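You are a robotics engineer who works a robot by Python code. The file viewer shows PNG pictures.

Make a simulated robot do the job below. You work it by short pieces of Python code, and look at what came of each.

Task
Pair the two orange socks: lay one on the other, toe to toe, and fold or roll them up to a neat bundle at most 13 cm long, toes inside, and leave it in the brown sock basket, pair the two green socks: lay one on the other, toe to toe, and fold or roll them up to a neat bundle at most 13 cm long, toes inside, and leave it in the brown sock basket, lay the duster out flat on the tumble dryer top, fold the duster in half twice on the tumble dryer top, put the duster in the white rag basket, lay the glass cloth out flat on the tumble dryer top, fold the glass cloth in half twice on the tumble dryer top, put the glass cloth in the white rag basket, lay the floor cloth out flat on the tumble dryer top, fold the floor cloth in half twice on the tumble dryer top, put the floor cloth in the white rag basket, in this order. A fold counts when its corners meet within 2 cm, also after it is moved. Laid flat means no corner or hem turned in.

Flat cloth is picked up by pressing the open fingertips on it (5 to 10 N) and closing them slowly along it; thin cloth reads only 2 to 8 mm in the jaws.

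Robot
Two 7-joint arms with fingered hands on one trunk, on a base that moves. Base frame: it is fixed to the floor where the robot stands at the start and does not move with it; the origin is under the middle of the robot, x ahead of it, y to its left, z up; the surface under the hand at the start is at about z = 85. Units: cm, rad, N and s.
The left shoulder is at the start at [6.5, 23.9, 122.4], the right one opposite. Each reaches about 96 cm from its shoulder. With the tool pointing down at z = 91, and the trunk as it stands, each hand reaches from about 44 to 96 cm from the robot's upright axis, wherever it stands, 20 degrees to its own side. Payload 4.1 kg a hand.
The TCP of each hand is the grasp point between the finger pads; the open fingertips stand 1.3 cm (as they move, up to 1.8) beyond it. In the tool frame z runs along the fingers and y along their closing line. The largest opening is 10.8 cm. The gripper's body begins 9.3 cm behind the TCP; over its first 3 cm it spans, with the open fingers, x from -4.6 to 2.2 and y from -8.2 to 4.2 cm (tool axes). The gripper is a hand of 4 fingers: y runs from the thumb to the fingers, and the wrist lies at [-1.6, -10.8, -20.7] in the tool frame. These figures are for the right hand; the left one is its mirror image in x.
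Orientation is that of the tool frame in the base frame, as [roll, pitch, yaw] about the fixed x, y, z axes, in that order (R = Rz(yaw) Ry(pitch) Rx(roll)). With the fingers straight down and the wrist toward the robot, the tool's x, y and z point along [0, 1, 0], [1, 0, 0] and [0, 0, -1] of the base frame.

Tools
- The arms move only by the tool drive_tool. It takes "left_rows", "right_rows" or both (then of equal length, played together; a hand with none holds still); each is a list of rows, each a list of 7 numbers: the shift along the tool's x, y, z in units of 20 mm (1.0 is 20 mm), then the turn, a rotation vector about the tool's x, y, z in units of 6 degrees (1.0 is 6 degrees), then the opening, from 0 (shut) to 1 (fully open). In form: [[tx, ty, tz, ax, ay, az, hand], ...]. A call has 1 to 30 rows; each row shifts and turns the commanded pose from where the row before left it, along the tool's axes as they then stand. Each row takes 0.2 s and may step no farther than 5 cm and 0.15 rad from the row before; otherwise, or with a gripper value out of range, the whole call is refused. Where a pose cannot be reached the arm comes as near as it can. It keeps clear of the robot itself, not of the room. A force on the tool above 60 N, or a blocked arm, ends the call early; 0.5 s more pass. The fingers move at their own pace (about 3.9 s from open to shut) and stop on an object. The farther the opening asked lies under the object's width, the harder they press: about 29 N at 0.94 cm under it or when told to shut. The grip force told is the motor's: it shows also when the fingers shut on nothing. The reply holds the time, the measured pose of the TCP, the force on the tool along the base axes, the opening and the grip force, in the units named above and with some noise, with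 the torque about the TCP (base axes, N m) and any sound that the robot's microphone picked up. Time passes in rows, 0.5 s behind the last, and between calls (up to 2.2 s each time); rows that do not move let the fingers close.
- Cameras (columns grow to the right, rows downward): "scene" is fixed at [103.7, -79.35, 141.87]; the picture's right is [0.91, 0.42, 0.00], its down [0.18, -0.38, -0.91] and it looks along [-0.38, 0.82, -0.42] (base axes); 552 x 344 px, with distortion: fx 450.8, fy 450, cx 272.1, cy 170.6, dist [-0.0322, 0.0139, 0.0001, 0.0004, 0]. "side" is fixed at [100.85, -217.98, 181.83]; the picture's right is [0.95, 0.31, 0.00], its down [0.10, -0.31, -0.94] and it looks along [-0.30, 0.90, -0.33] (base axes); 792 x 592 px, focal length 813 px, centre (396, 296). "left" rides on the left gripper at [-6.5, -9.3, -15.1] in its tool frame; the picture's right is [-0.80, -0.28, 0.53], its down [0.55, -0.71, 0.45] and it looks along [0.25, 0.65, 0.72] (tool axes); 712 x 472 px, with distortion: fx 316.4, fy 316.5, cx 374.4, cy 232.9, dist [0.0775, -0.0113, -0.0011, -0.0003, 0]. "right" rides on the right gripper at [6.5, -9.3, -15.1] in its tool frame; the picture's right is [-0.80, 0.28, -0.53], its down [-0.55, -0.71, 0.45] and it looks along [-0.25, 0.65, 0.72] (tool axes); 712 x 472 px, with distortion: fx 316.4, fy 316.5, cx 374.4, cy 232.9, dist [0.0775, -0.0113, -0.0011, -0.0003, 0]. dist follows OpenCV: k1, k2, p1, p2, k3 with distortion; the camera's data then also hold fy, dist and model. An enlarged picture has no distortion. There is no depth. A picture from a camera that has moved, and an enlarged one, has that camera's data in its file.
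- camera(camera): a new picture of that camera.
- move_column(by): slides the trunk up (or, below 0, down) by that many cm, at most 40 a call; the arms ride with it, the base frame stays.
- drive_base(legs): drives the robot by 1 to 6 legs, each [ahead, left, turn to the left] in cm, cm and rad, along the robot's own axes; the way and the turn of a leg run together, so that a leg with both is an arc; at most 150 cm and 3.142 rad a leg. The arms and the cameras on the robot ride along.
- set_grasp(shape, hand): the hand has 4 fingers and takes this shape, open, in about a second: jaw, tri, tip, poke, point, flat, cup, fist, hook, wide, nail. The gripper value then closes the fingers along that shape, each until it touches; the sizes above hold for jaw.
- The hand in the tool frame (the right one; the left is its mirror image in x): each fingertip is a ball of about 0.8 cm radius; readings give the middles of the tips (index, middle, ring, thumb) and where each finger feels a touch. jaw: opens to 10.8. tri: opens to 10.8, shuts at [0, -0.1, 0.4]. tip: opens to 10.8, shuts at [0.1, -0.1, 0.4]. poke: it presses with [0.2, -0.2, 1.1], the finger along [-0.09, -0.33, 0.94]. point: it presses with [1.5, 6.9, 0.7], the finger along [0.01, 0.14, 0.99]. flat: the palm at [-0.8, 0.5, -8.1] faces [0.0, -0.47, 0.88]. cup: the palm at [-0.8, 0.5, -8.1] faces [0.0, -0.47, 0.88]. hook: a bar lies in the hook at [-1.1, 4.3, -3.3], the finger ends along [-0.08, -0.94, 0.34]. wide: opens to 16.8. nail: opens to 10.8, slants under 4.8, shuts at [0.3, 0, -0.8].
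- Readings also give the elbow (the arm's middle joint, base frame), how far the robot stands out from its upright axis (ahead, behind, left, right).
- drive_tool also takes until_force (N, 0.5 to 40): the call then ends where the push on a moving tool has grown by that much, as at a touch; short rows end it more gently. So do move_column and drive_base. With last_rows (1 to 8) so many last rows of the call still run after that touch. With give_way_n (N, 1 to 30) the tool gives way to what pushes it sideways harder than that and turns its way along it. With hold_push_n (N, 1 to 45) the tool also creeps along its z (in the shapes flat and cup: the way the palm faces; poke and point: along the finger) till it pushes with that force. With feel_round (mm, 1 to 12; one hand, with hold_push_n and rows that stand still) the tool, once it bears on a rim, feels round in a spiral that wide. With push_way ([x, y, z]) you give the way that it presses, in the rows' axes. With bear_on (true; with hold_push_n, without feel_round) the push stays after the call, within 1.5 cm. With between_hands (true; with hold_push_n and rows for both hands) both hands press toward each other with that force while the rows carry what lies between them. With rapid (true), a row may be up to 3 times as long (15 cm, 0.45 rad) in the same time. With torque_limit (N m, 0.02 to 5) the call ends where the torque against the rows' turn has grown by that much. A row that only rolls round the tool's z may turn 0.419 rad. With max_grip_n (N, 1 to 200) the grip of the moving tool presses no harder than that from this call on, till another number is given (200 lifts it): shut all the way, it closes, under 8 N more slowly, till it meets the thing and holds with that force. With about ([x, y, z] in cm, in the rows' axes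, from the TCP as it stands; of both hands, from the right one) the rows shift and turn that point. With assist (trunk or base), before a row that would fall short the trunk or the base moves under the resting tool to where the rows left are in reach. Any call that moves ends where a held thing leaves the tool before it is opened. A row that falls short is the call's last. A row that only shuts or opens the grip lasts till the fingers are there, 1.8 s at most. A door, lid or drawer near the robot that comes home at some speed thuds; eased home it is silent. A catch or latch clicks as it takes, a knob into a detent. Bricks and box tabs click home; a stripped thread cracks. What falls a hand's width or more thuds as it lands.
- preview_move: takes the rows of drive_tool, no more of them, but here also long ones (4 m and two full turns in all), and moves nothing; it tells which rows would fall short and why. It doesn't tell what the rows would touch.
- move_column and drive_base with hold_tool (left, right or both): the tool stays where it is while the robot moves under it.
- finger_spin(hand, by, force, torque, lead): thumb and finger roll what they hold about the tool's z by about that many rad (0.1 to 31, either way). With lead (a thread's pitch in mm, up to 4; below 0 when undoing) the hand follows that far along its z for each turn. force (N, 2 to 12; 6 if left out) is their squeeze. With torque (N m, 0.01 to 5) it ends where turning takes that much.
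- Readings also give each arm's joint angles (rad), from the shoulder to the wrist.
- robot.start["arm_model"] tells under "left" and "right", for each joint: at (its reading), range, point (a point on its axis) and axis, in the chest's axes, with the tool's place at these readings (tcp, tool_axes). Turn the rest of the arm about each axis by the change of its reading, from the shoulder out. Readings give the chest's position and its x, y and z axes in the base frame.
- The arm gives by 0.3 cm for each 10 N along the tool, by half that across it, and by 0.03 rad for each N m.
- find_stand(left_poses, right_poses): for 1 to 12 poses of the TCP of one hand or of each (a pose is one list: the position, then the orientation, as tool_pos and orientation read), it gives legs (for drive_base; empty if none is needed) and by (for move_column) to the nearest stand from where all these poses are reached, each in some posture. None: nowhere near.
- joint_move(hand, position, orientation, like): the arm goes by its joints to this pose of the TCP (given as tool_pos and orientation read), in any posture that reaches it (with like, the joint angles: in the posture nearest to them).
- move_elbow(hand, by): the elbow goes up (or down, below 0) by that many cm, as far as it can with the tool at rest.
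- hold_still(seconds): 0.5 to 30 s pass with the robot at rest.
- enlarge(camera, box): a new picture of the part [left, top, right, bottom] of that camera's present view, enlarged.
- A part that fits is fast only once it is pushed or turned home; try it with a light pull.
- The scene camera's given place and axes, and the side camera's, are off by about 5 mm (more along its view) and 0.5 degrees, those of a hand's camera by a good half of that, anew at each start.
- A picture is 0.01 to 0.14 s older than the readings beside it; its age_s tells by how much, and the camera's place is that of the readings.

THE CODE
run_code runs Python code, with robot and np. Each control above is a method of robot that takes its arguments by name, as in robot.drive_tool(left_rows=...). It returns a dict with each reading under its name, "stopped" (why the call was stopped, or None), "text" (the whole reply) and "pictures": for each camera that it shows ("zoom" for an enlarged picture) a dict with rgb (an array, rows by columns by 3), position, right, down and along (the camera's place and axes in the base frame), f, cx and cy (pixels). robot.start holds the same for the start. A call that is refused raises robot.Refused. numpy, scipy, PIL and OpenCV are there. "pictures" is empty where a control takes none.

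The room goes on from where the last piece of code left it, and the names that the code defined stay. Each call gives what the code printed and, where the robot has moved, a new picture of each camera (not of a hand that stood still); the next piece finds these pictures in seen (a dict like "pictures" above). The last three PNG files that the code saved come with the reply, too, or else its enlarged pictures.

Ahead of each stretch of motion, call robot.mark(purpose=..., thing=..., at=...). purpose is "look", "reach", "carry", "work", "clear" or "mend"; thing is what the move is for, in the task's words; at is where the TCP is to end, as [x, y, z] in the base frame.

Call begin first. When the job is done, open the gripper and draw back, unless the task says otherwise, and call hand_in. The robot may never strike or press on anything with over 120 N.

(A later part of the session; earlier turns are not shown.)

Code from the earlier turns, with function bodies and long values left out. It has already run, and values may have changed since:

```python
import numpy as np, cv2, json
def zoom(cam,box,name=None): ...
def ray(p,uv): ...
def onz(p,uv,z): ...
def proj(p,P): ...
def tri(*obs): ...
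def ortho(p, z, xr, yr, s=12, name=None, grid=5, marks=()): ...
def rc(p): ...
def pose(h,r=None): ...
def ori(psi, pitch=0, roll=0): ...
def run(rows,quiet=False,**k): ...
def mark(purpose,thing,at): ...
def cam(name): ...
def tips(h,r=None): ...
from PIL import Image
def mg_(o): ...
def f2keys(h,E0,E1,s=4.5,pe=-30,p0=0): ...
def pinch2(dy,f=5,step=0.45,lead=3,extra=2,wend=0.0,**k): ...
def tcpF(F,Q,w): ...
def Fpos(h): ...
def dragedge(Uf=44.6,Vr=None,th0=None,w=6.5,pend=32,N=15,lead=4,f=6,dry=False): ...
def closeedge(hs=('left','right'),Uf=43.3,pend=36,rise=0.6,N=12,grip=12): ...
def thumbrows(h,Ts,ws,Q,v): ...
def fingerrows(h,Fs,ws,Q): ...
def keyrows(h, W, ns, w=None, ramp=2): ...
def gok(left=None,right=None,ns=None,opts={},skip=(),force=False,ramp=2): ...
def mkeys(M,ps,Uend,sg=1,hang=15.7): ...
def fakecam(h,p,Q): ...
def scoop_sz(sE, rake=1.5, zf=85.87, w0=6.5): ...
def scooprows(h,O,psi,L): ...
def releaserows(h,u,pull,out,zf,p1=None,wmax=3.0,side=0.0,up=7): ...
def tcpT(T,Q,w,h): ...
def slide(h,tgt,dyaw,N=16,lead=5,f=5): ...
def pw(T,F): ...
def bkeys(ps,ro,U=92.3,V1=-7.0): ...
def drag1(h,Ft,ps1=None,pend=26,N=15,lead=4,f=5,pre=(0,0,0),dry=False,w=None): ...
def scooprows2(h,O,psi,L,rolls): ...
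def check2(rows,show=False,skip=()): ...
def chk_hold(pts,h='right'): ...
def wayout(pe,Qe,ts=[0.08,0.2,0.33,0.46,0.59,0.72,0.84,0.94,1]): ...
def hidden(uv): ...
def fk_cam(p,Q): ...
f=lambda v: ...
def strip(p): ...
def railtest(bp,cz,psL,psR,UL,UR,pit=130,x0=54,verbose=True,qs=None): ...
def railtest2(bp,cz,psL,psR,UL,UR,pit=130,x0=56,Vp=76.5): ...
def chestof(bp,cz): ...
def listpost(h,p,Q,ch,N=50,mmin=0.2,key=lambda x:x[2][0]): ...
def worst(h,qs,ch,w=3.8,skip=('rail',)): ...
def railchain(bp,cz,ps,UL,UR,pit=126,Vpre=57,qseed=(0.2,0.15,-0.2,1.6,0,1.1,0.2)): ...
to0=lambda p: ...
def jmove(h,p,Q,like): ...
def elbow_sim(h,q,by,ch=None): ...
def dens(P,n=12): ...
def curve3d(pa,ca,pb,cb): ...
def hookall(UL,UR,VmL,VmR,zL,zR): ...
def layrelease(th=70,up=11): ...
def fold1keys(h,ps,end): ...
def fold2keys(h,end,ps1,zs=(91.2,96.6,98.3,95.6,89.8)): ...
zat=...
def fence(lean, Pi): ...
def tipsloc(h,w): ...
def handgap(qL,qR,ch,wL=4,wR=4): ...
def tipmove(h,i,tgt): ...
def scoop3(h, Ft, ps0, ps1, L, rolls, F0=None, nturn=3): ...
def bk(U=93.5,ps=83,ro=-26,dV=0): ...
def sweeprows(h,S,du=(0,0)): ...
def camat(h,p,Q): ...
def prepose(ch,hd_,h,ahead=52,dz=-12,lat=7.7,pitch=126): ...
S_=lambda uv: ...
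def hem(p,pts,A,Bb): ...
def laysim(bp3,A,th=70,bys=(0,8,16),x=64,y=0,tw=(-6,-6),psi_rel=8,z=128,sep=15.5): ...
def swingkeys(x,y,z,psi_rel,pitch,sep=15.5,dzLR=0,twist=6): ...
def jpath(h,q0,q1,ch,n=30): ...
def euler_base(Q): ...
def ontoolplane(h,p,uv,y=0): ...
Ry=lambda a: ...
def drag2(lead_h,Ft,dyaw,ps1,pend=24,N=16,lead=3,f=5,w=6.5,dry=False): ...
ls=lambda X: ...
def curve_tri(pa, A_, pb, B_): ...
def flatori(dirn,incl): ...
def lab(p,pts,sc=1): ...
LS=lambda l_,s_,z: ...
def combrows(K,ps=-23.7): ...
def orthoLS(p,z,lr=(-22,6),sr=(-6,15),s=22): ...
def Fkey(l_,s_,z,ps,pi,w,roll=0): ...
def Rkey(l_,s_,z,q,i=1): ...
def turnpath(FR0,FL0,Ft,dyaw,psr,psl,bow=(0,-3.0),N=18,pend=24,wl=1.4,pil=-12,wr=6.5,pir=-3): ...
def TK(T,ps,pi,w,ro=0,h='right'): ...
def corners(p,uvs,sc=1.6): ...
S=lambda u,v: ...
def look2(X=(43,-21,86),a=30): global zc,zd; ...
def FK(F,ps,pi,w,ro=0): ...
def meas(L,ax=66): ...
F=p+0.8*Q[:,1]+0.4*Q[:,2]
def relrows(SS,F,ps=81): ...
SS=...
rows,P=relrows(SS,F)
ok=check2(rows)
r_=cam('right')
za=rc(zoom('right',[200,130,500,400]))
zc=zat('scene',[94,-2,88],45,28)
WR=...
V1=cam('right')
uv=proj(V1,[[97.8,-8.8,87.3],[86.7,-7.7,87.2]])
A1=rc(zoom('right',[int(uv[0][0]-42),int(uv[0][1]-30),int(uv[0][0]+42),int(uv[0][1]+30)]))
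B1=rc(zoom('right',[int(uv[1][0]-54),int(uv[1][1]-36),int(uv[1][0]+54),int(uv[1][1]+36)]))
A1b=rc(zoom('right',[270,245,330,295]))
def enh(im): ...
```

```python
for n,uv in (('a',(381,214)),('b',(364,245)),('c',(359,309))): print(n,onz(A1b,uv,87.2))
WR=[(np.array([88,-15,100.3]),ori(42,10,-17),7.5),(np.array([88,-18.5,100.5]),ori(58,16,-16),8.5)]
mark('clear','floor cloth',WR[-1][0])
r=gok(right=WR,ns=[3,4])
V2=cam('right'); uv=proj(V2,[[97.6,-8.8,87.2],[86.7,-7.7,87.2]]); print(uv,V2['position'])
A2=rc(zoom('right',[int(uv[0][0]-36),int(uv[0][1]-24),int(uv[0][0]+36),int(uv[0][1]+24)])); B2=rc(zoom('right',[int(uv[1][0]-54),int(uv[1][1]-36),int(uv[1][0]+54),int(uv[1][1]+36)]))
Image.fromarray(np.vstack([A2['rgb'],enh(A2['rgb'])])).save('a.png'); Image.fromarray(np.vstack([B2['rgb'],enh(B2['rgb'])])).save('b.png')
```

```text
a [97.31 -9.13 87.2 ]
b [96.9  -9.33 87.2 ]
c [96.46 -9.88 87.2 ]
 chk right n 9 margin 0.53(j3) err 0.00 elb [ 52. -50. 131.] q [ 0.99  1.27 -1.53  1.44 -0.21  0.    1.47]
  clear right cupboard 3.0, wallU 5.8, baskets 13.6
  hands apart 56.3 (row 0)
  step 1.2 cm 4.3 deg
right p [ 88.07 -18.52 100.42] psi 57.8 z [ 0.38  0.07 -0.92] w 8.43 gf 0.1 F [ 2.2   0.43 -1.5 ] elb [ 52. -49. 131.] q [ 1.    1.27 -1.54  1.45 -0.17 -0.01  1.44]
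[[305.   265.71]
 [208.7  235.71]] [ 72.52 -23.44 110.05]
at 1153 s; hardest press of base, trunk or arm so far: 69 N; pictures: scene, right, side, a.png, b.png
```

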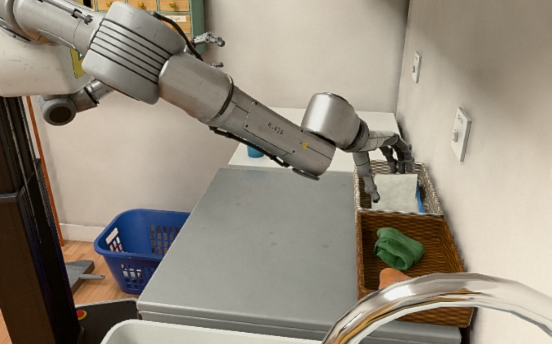

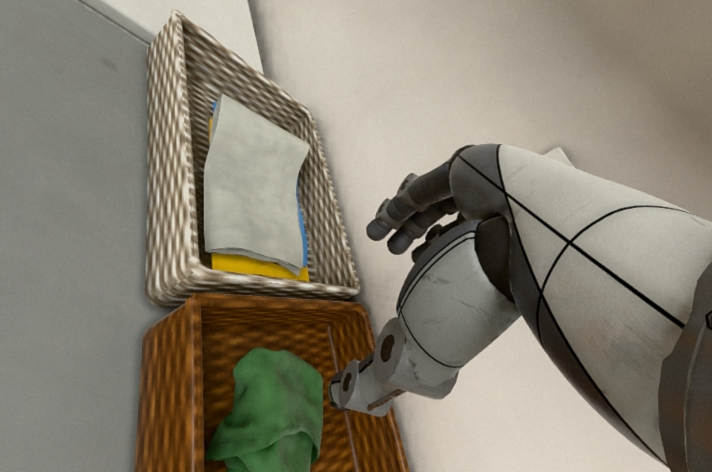

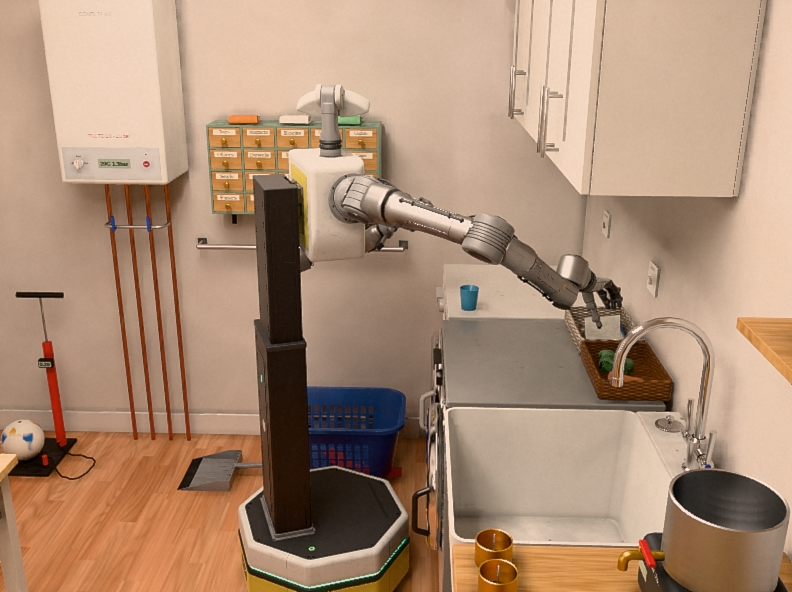

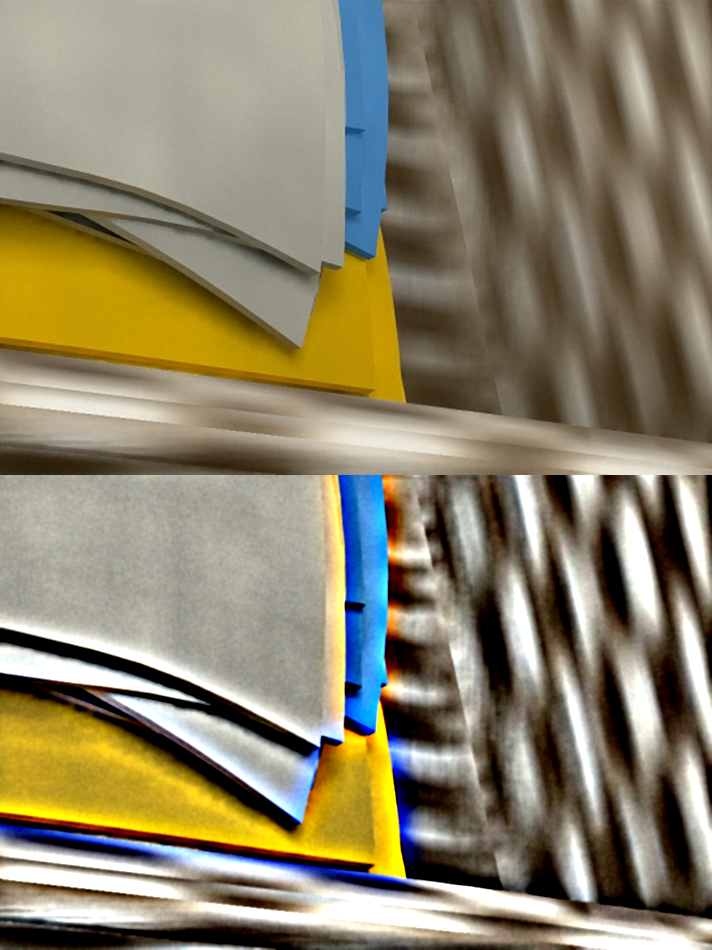

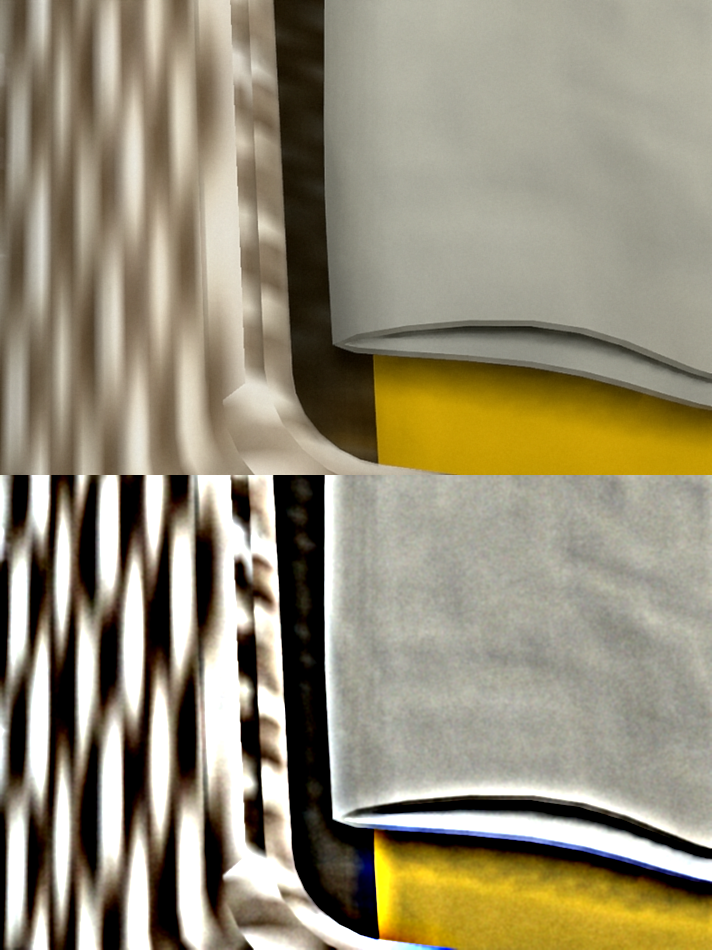

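```python
C={}
for n,a,b in [('L3',(381,214),(343,266)),('L4',(364,245),(320,272)),('L2',(359,309),(303,346))]:
    C[n],e=tri((A1b,a),(A2,b)); print(n,C[n],e)
A=np.array(list(C.values())); print(np.round(np.linalg.norm(A[:,None]-A[None],axis=2),2))
Xc,e=tri((B1,(389,357)),(B2,(333,345))); print('top crease',Xc,e)
def curve_tri(p1,uv1,p2,poly):
    o,v=ray(p1,uv1); best=None; poly=np.array(poly,float); D=np.vstack([np.linspace(poly[i],poly[i+1],60) for i in range(len(poly)-1)])
    for z in np.arange(85,90,0.02):
        X=o+v*(z-o[2])/v[2]; d=np.linalg.norm(D-proj(p2,[X])[0],axis=1).min()
        if best is None or d<best[0]: best=(d,X)
    return best[1].round(2),round(best[0],1)
low=[(303,346),(250,310),(190,272),(130,237),(85,215)]
for uv in ((300,311),(230,316),(155,327)): print('low hem',curve_tri(A1b,uv,A2,low))
for uv in ((250,310),(190,272),(130,237),(85,215),(40,210)): print(uv,onz(A2,uv,86.6).round(2),onz(A2,uv,87.0).round(2))
for n,a,b in [('b1',(386,131),(374,258)),('b2',(380,62),(386,209)),('b3',(366,107),(361,211))]:
    print(n,*tri((A1b,a),(A2,b)))
Xk,e=tri((V1,(102,45)),(V2,(222,93))); print('kink',Xk,e,np.linalg.norm(Xk-Xc))
W2=rc(zoom('right',[185,80,335,290])); Image.fromarray(W2['rgb']).save('a.png')
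W3=rc(zoom('right',[200,230,320,290])); Image.fromarray(np.vstack([W3['rgb'],enh(W3['rgb'])])).save('b.png')
```

```text
L3 [97.25 -9.12 87.2 ] [0.04, 0.04]
L4 [96.76 -9.32 87.3 ] [0.03, 0.03]
L2 [96.94 -9.92 86.67] [0.02, 0.02]
[[0.   0.54 1.01]
 [0.54 0.   0.89]
 [1.01 0.89 0.  ]]
top crease [86.72 -8.97 86.66] [0.04, 0.04]
low hem (array([96.16, -9.64, 86.74]), np.float64(0.5))
low hem (array([95.23, -9.35, 86.84]), np.float64(0.2))
low hem (array([94.23, -9.1 , 86.96]), np.float64(0.2))
(250, 310) [96.26 -9.55 86.6 ] [95.86 -9.79 87.  ]
(190, 272) [95.47 -9.21 86.6 ] [95.08 -9.45 87.  ]
(130, 237) [94.7  -8.91 86.6 ] [94.32 -9.16 87.  ]
(85, 215) [94.12 -8.75 86.6 ] [93.75 -9.   87.  ]
(40, 210) [93.52 -8.8  86.6 ] [93.17 -9.04 87.  ]
b1 [98.74 -8.38 86.32] [0.04, 0.04]
b2 [99.11 -7.67 86.32] [0.04, 0.04]
b3 [98.2  -8.05 86.74] [0.03, 0.03]
kink [88.25  9.97 89.  ] [0.08, 0.08] 19.143562877191133
at 1153 s; hardest press of base, trunk or arm so far: 69 N; pictures: a.png, b.png
```

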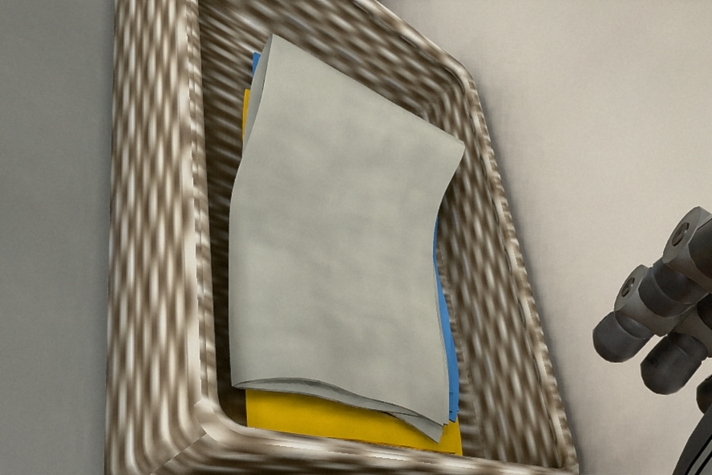

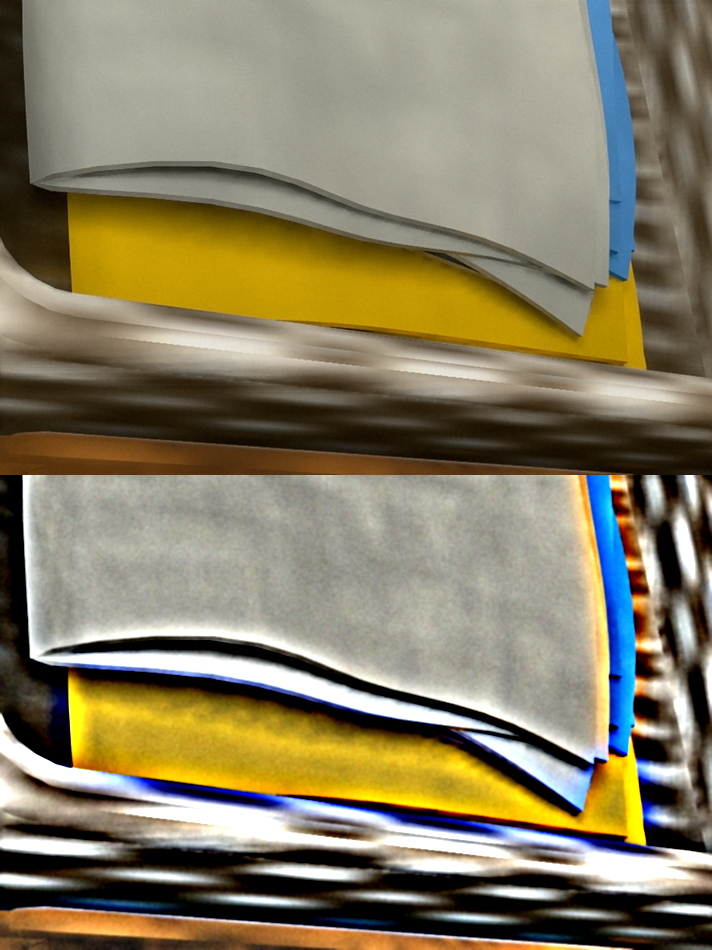

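```python
for z in (86.7,86.9,87.0): print('blue 4th',onz(A2,(363,129),z),onz(A1b,(343,33),z))
Bl=np.array([tri((A1b,(386,131)),(A2,(374,258)))[0],tri((A1b,(380,62)),(A2,(386,209)))[0],tri((A1b,(366,107)),(A2,(361,211)))[0],onz(A2,(363,129),86.9)])
print(Bl); print(np.round(np.linalg.norm(Bl[:,None]-Bl[None],axis=2),2))
Y=np.array([onz(A1b,uv,z) for uv,z in (((470,290),85.65),((489,390),85.8),((415,364),86.0),((427,281),86.15))]); print(Y); print(np.round(np.linalg.norm(Y[:,None]-Y[None],axis=2),2))
print(tri((A1b,(427,281)),(A2,(374,390))))
W4=rc(zoom('right',[285,235,325,285])); Image.fromarray(np.vstack([W4['rgb'],enh(W4['rgb'])])).save('a.png')
Image.fromarray(np.vstack([A1['rgb'],enh(A1['rgb'])])).save('b.png')
```

```text
blue 4th [98.51 -6.89 86.7 ] [98.46 -7.23 86.7 ]
blue 4th [98.28 -7.03 86.9 ] [98.26 -7.23 86.9 ]
blue 4th [98.17 -7.1  87.  ] [98.15 -7.24 87.  ]
[[98.74 -8.38 86.32]
 [99.11 -7.67 86.32]
 [98.2  -8.05 86.74]
 [98.28 -7.03 86.9 ]]
[[0.   0.81 0.76 1.54]
 [0.81 0.   1.08 1.2 ]
 [0.76 1.08 0.   1.04]
 [1.54 1.2  1.04 0.  ]]
[[ 99.59 -10.43  85.65]
 [ 99.02 -11.49  85.8 ]
 [ 97.99 -10.79  86.  ]
 [ 98.54 -10.06  86.15]]
[[0.   1.21 1.67 1.22]
 [1.21 0.   1.26 1.55]
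 [1.67 1.26 0.   0.93]
 [1.22 1.55 0.93 0.  ]]
(array([ 98.47, -10.05,  86.17]), [0.03, 0.03])
at 1153 s; hardest press of base, trunk or arm so far: 69 N; pictures: a.png, b.png
```

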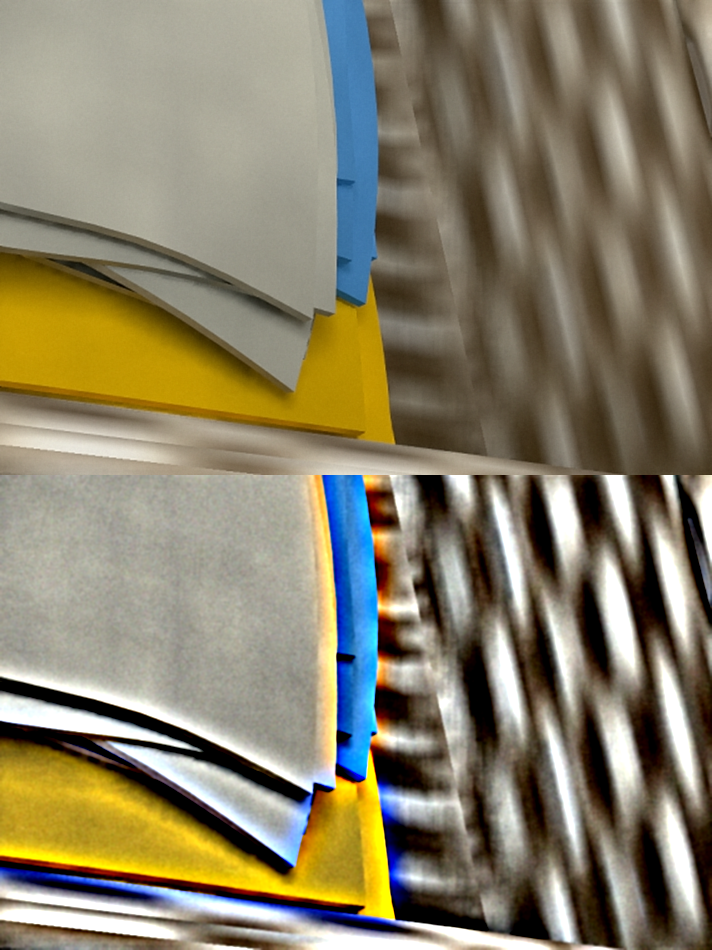

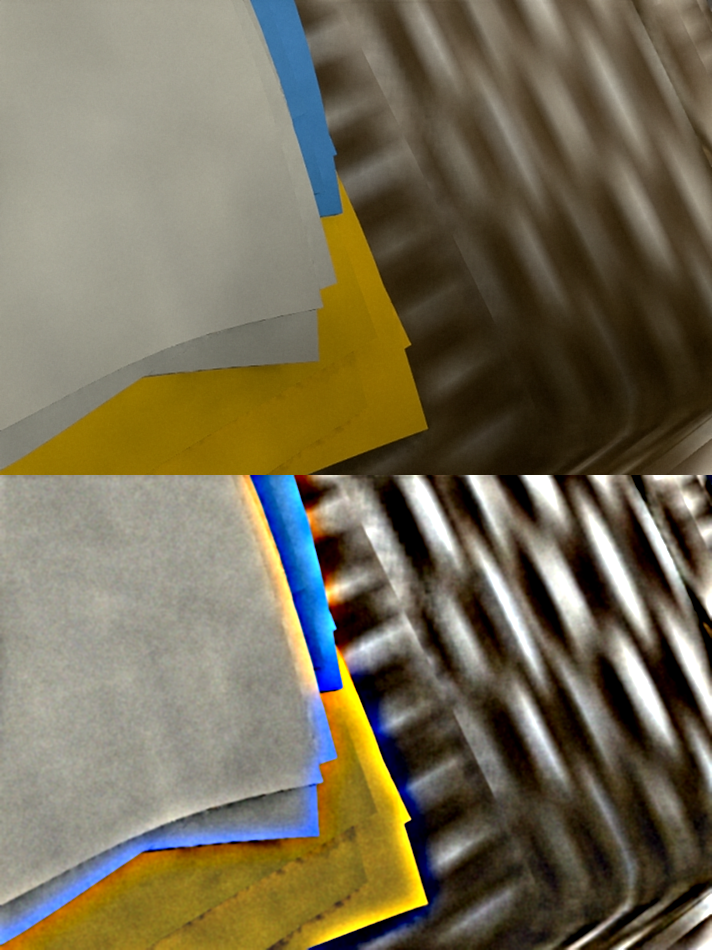

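```python
pl,Ql=pose('left')
WR=[(np.array([86,-26,102.5]),ori(48,12,-14),10),(np.array([82,-34,104.5]),ori(38,10,-12),10.8)]
WL=[(pl,Ql,8),(pl,Ql,10.8)]
mark('clear','floor cloth',WR[-1][0])
r=gok(left=WL,right=WR,ns=[5,5])
V3=cam('right'); uv=proj(V3,[[92,-28,87]]); print(uv)
K3=rc(zoom('right',[int(max(0,uv[0][0]-165)),int(max(0,uv[0][1]-130)),int(uv[0][0]+165),int(min(472,uv[0][1]+130))])); Image.fromarray(K3['rgb']).save('a.png')
zc=zat('scene',[92,-28,87],75,47); Image.fromarray(cv2.resize(zc['rgb'],None,fx=1.6,fy=1.6,interpolation=cv2.INTER_CUBIC)).save('b.png')
Image.fromarray(ortho(V3,88,(80,104),(-45,-11),24)).save('c.png')
```

```text
chk left n 12 margin 0.21(j4) err 0.00 elb [-13.  24.  99.] q [-0.38  0.3   0.37  2.31  2.41 -0.45 -1.7 ]
  clear left cup 18.7, cabinet 21.6, panel 25.1
 chk right n 12 margin 0.65(j3) err 0.00 elb [ 45. -57. 141.] q [ 1.23  1.62 -1.91  1.75 -0.02 -0.16  1.57]
  clear right wallU 8.6, cupboard 9.4, baskets 14.5
  hands apart 67.8 (row 0)
  step 1.9 cm 2.1 deg
left p [ 38.13  39.53 113.87] psi 6.3 z [ 1.    0.03 -0.09] w 10.56 gf 0.1 F [-1.94 -4.34  2.  ] elb [-13.  24.  99.] q [-0.38  0.3   0.38  2.3   2.41 -0.45 -1.7 ]
right p [ 82.07 -33.94 104.48] psi 38.1 z [ 0.26 -0.05 -0.96] w 10.54 gf 0.0 F [ 1.83  0.22 -2.2 ] elb [ 45. -56. 141.] q [ 1.22  1.62 -1.89  1.75  0.01 -0.16  1.54]
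[[288.78 276.94]]
at 1156 s; hardest press of base, trunk or arm so far: 69 N; pictures: scene, right, left, side, a.png, b.png, c.png
```

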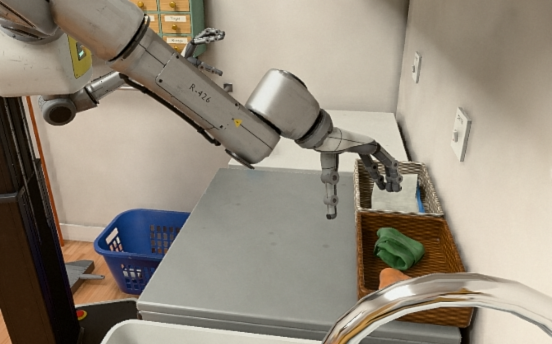

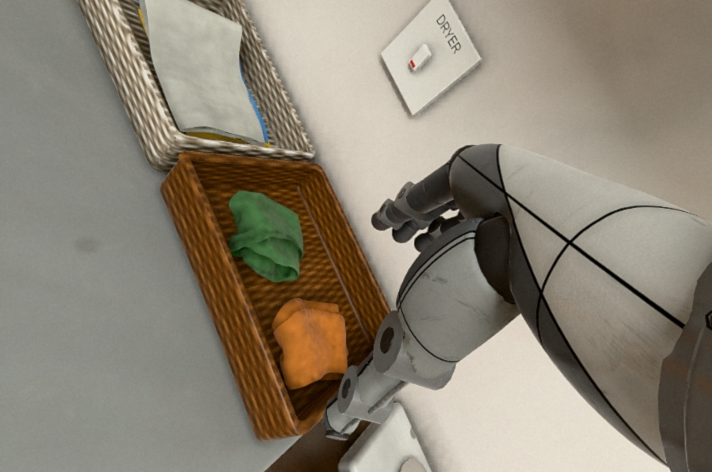

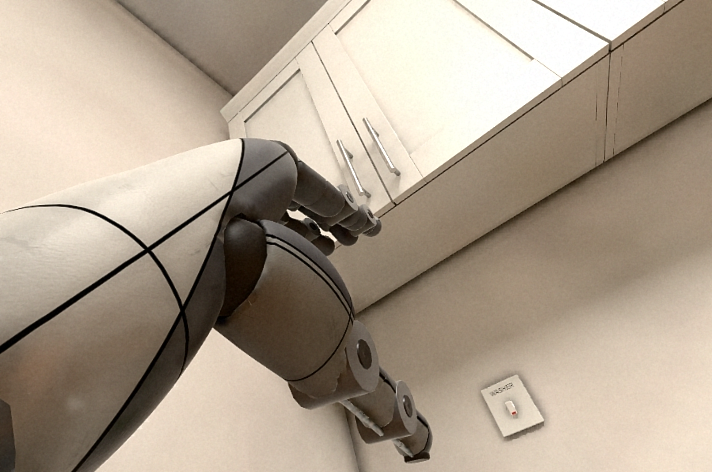

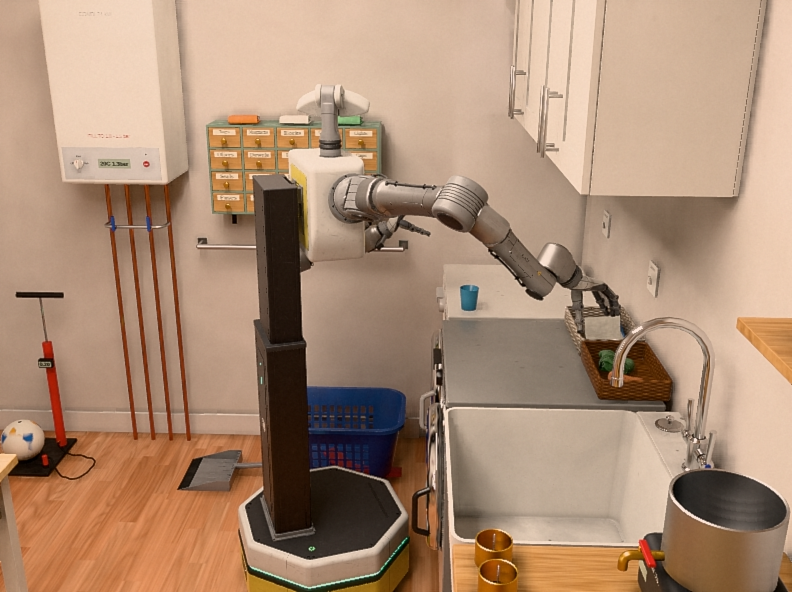

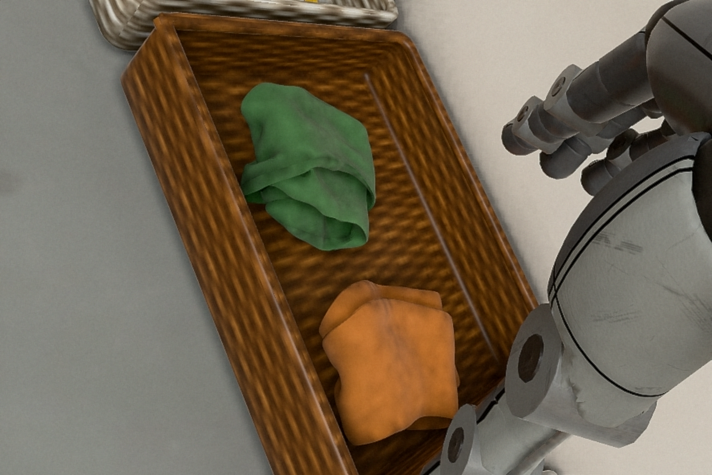

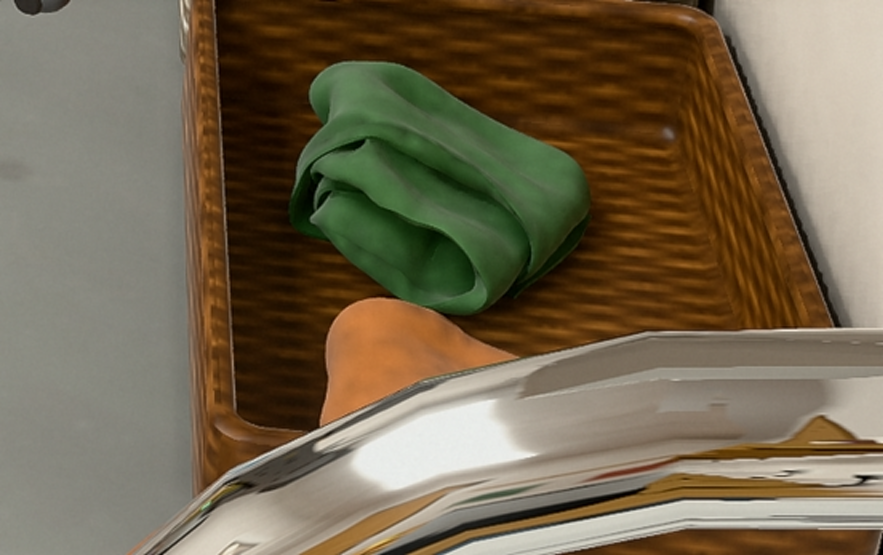

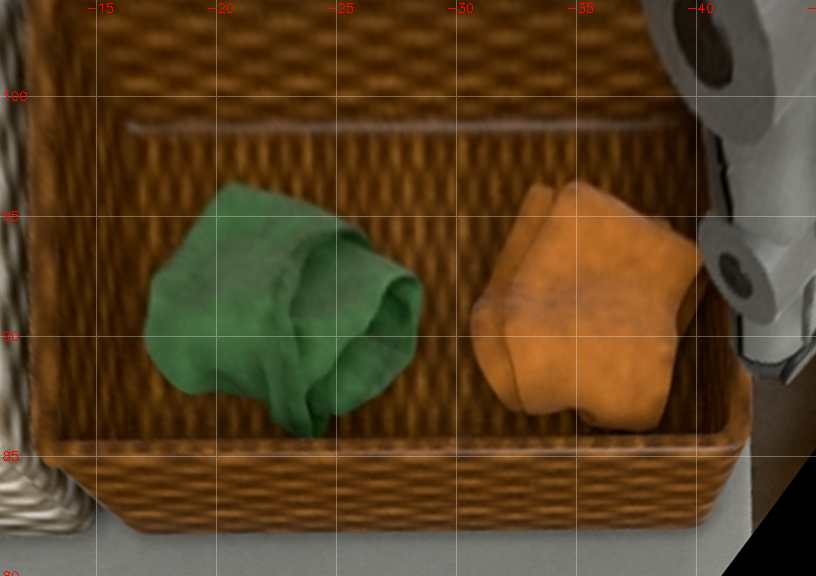

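```python
WR=[(np.array([73,-33,106.5]),ori(38,20,-14),10.8),(np.array([65,-29,108.5]),ori(40,32,-18),10.8)]
mark('clear','floor cloth',WR[-1][0])
r=gok(right=WR,ns=[4,5])
s0=robot.start['pictures']; sc=cam('scene'); sd=cam('side')
Image.fromarray(np.vstack([cv2.resize(np.ascontiguousarray(s0['scene']['rgb']),None,fx=1.6,fy=1.6),cv2.resize(sc['rgb'],None,fx=1.6,fy=1.6)])).save('a.png')
Image.fromarray(np.vstack([s0['side']['rgb'],sd['rgb']])).save('b.png')
print(r['text'][-400:])
```

```text
chk right n 11 margin 0.24(j4) err 0.00 elb [ 36. -61. 142.] q [ 0.51  1.84 -1.4   2.27 -0.92 -0.77  2.19]
  clear right cupboard 11.0, wallU 12.6, sink 16.9
  hands apart 62.6 (row 10)
  step 2.4 cm 2.6 deg
right p [ 64.97 -29.12 108.47] psi 40.2 z [ 0.59  0.08 -0.8 ] w 10.54 gf 0.0 F [ 1.71 -3.18 -4.8 ] elb [ 36. -61. 142.] q [ 0.58  1.84 -1.48  2.27 -0.93 -0.78  2.19]
right joints allow a turn about the tool's z of: [1.571, -0.524]
trunk travel left (down, up): [-84.2, 9.8]
robot x, y, heading: [6.29, -5.81, 0.635]
stands out: [55.0, 29.0, 48.0, 69.0]
chest position: [6.58, -5.94, 133.43]
chest axes: [[0.8052, 0.5931, -0.0014], [-0.5931, 0.8052, 0.0008], [0.0016, 0.0002, 1.0]]
hardest press of base, trunk or arm so far: 69 N
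stops so far: 3, the hardest at 64 N
at 1159 s; hardest press of base, trunk or arm so far: 69 N; pictures: scene, right, side, a.png, b.png
```

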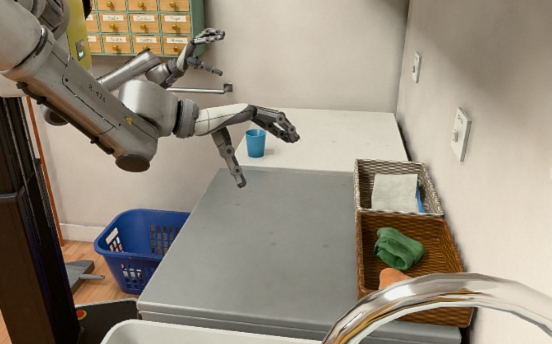

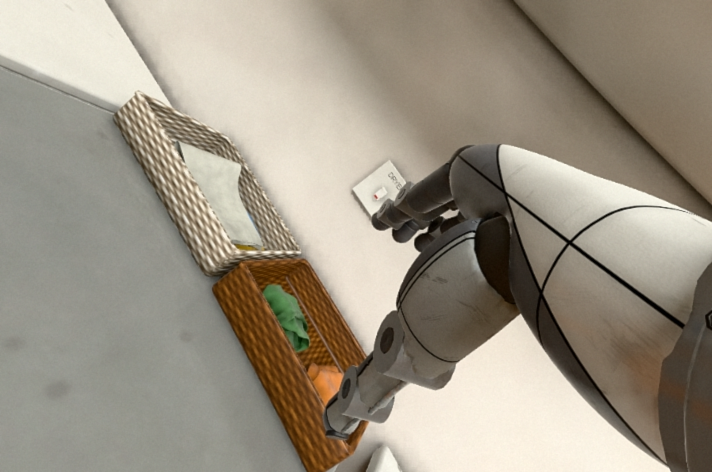

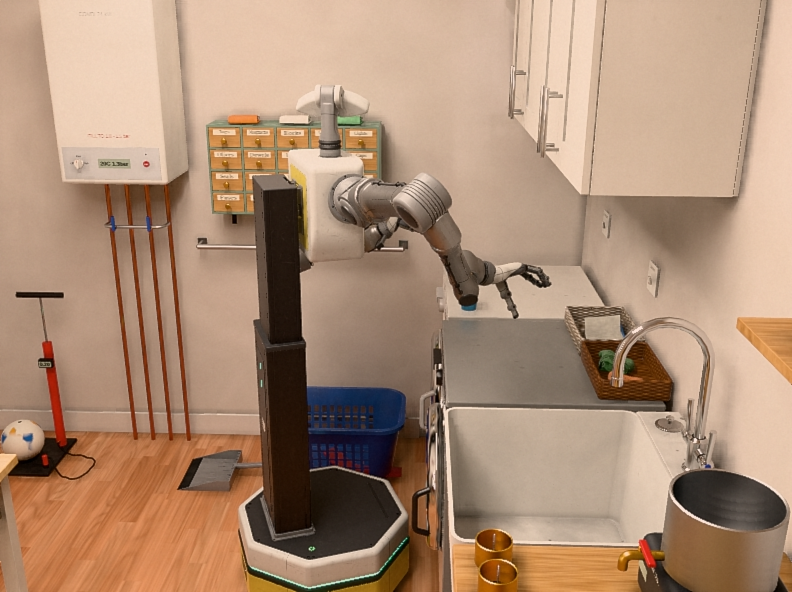

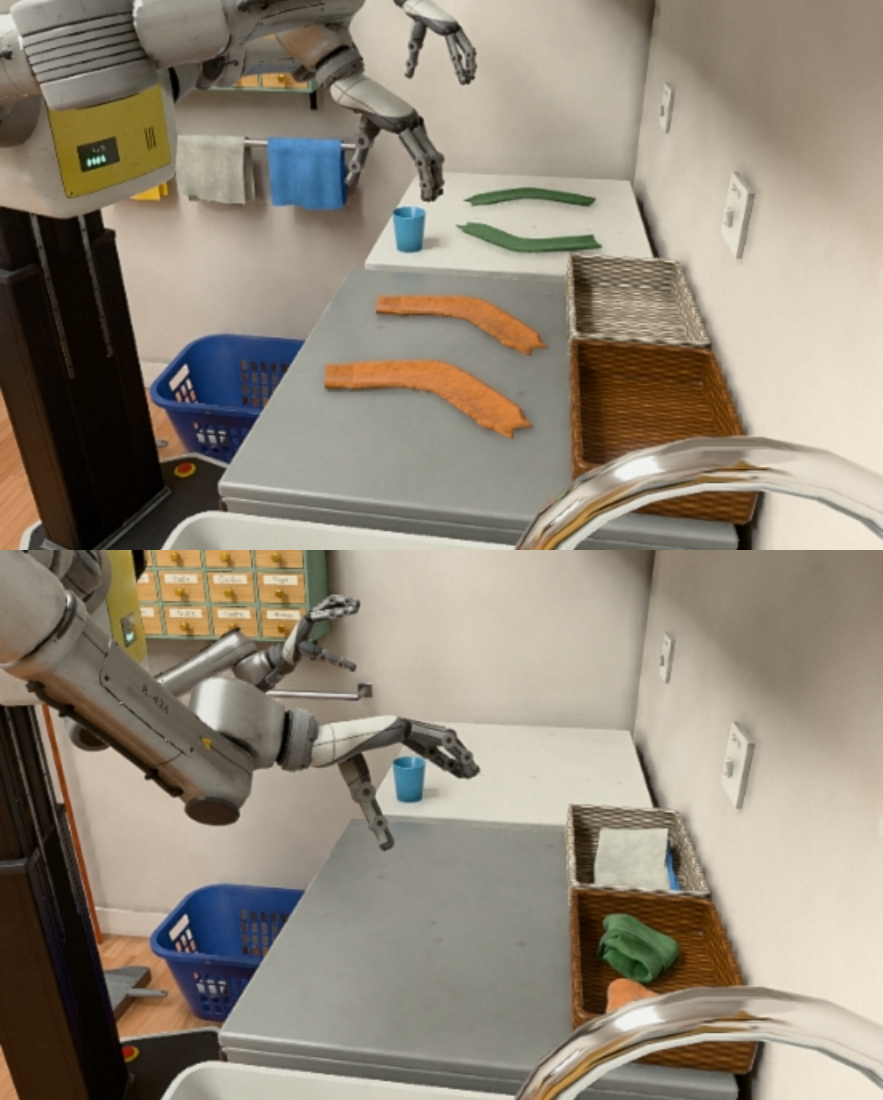

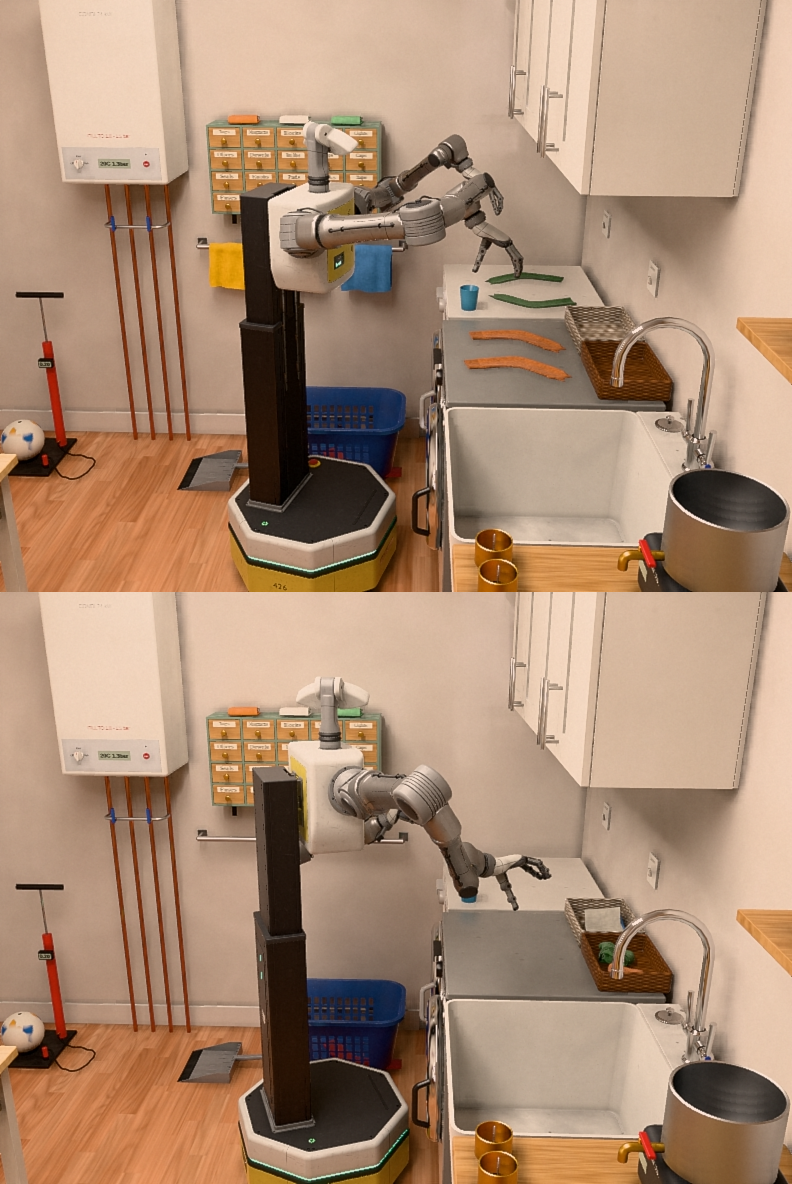

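Request:
hand_in()

```text
Handed in.
```

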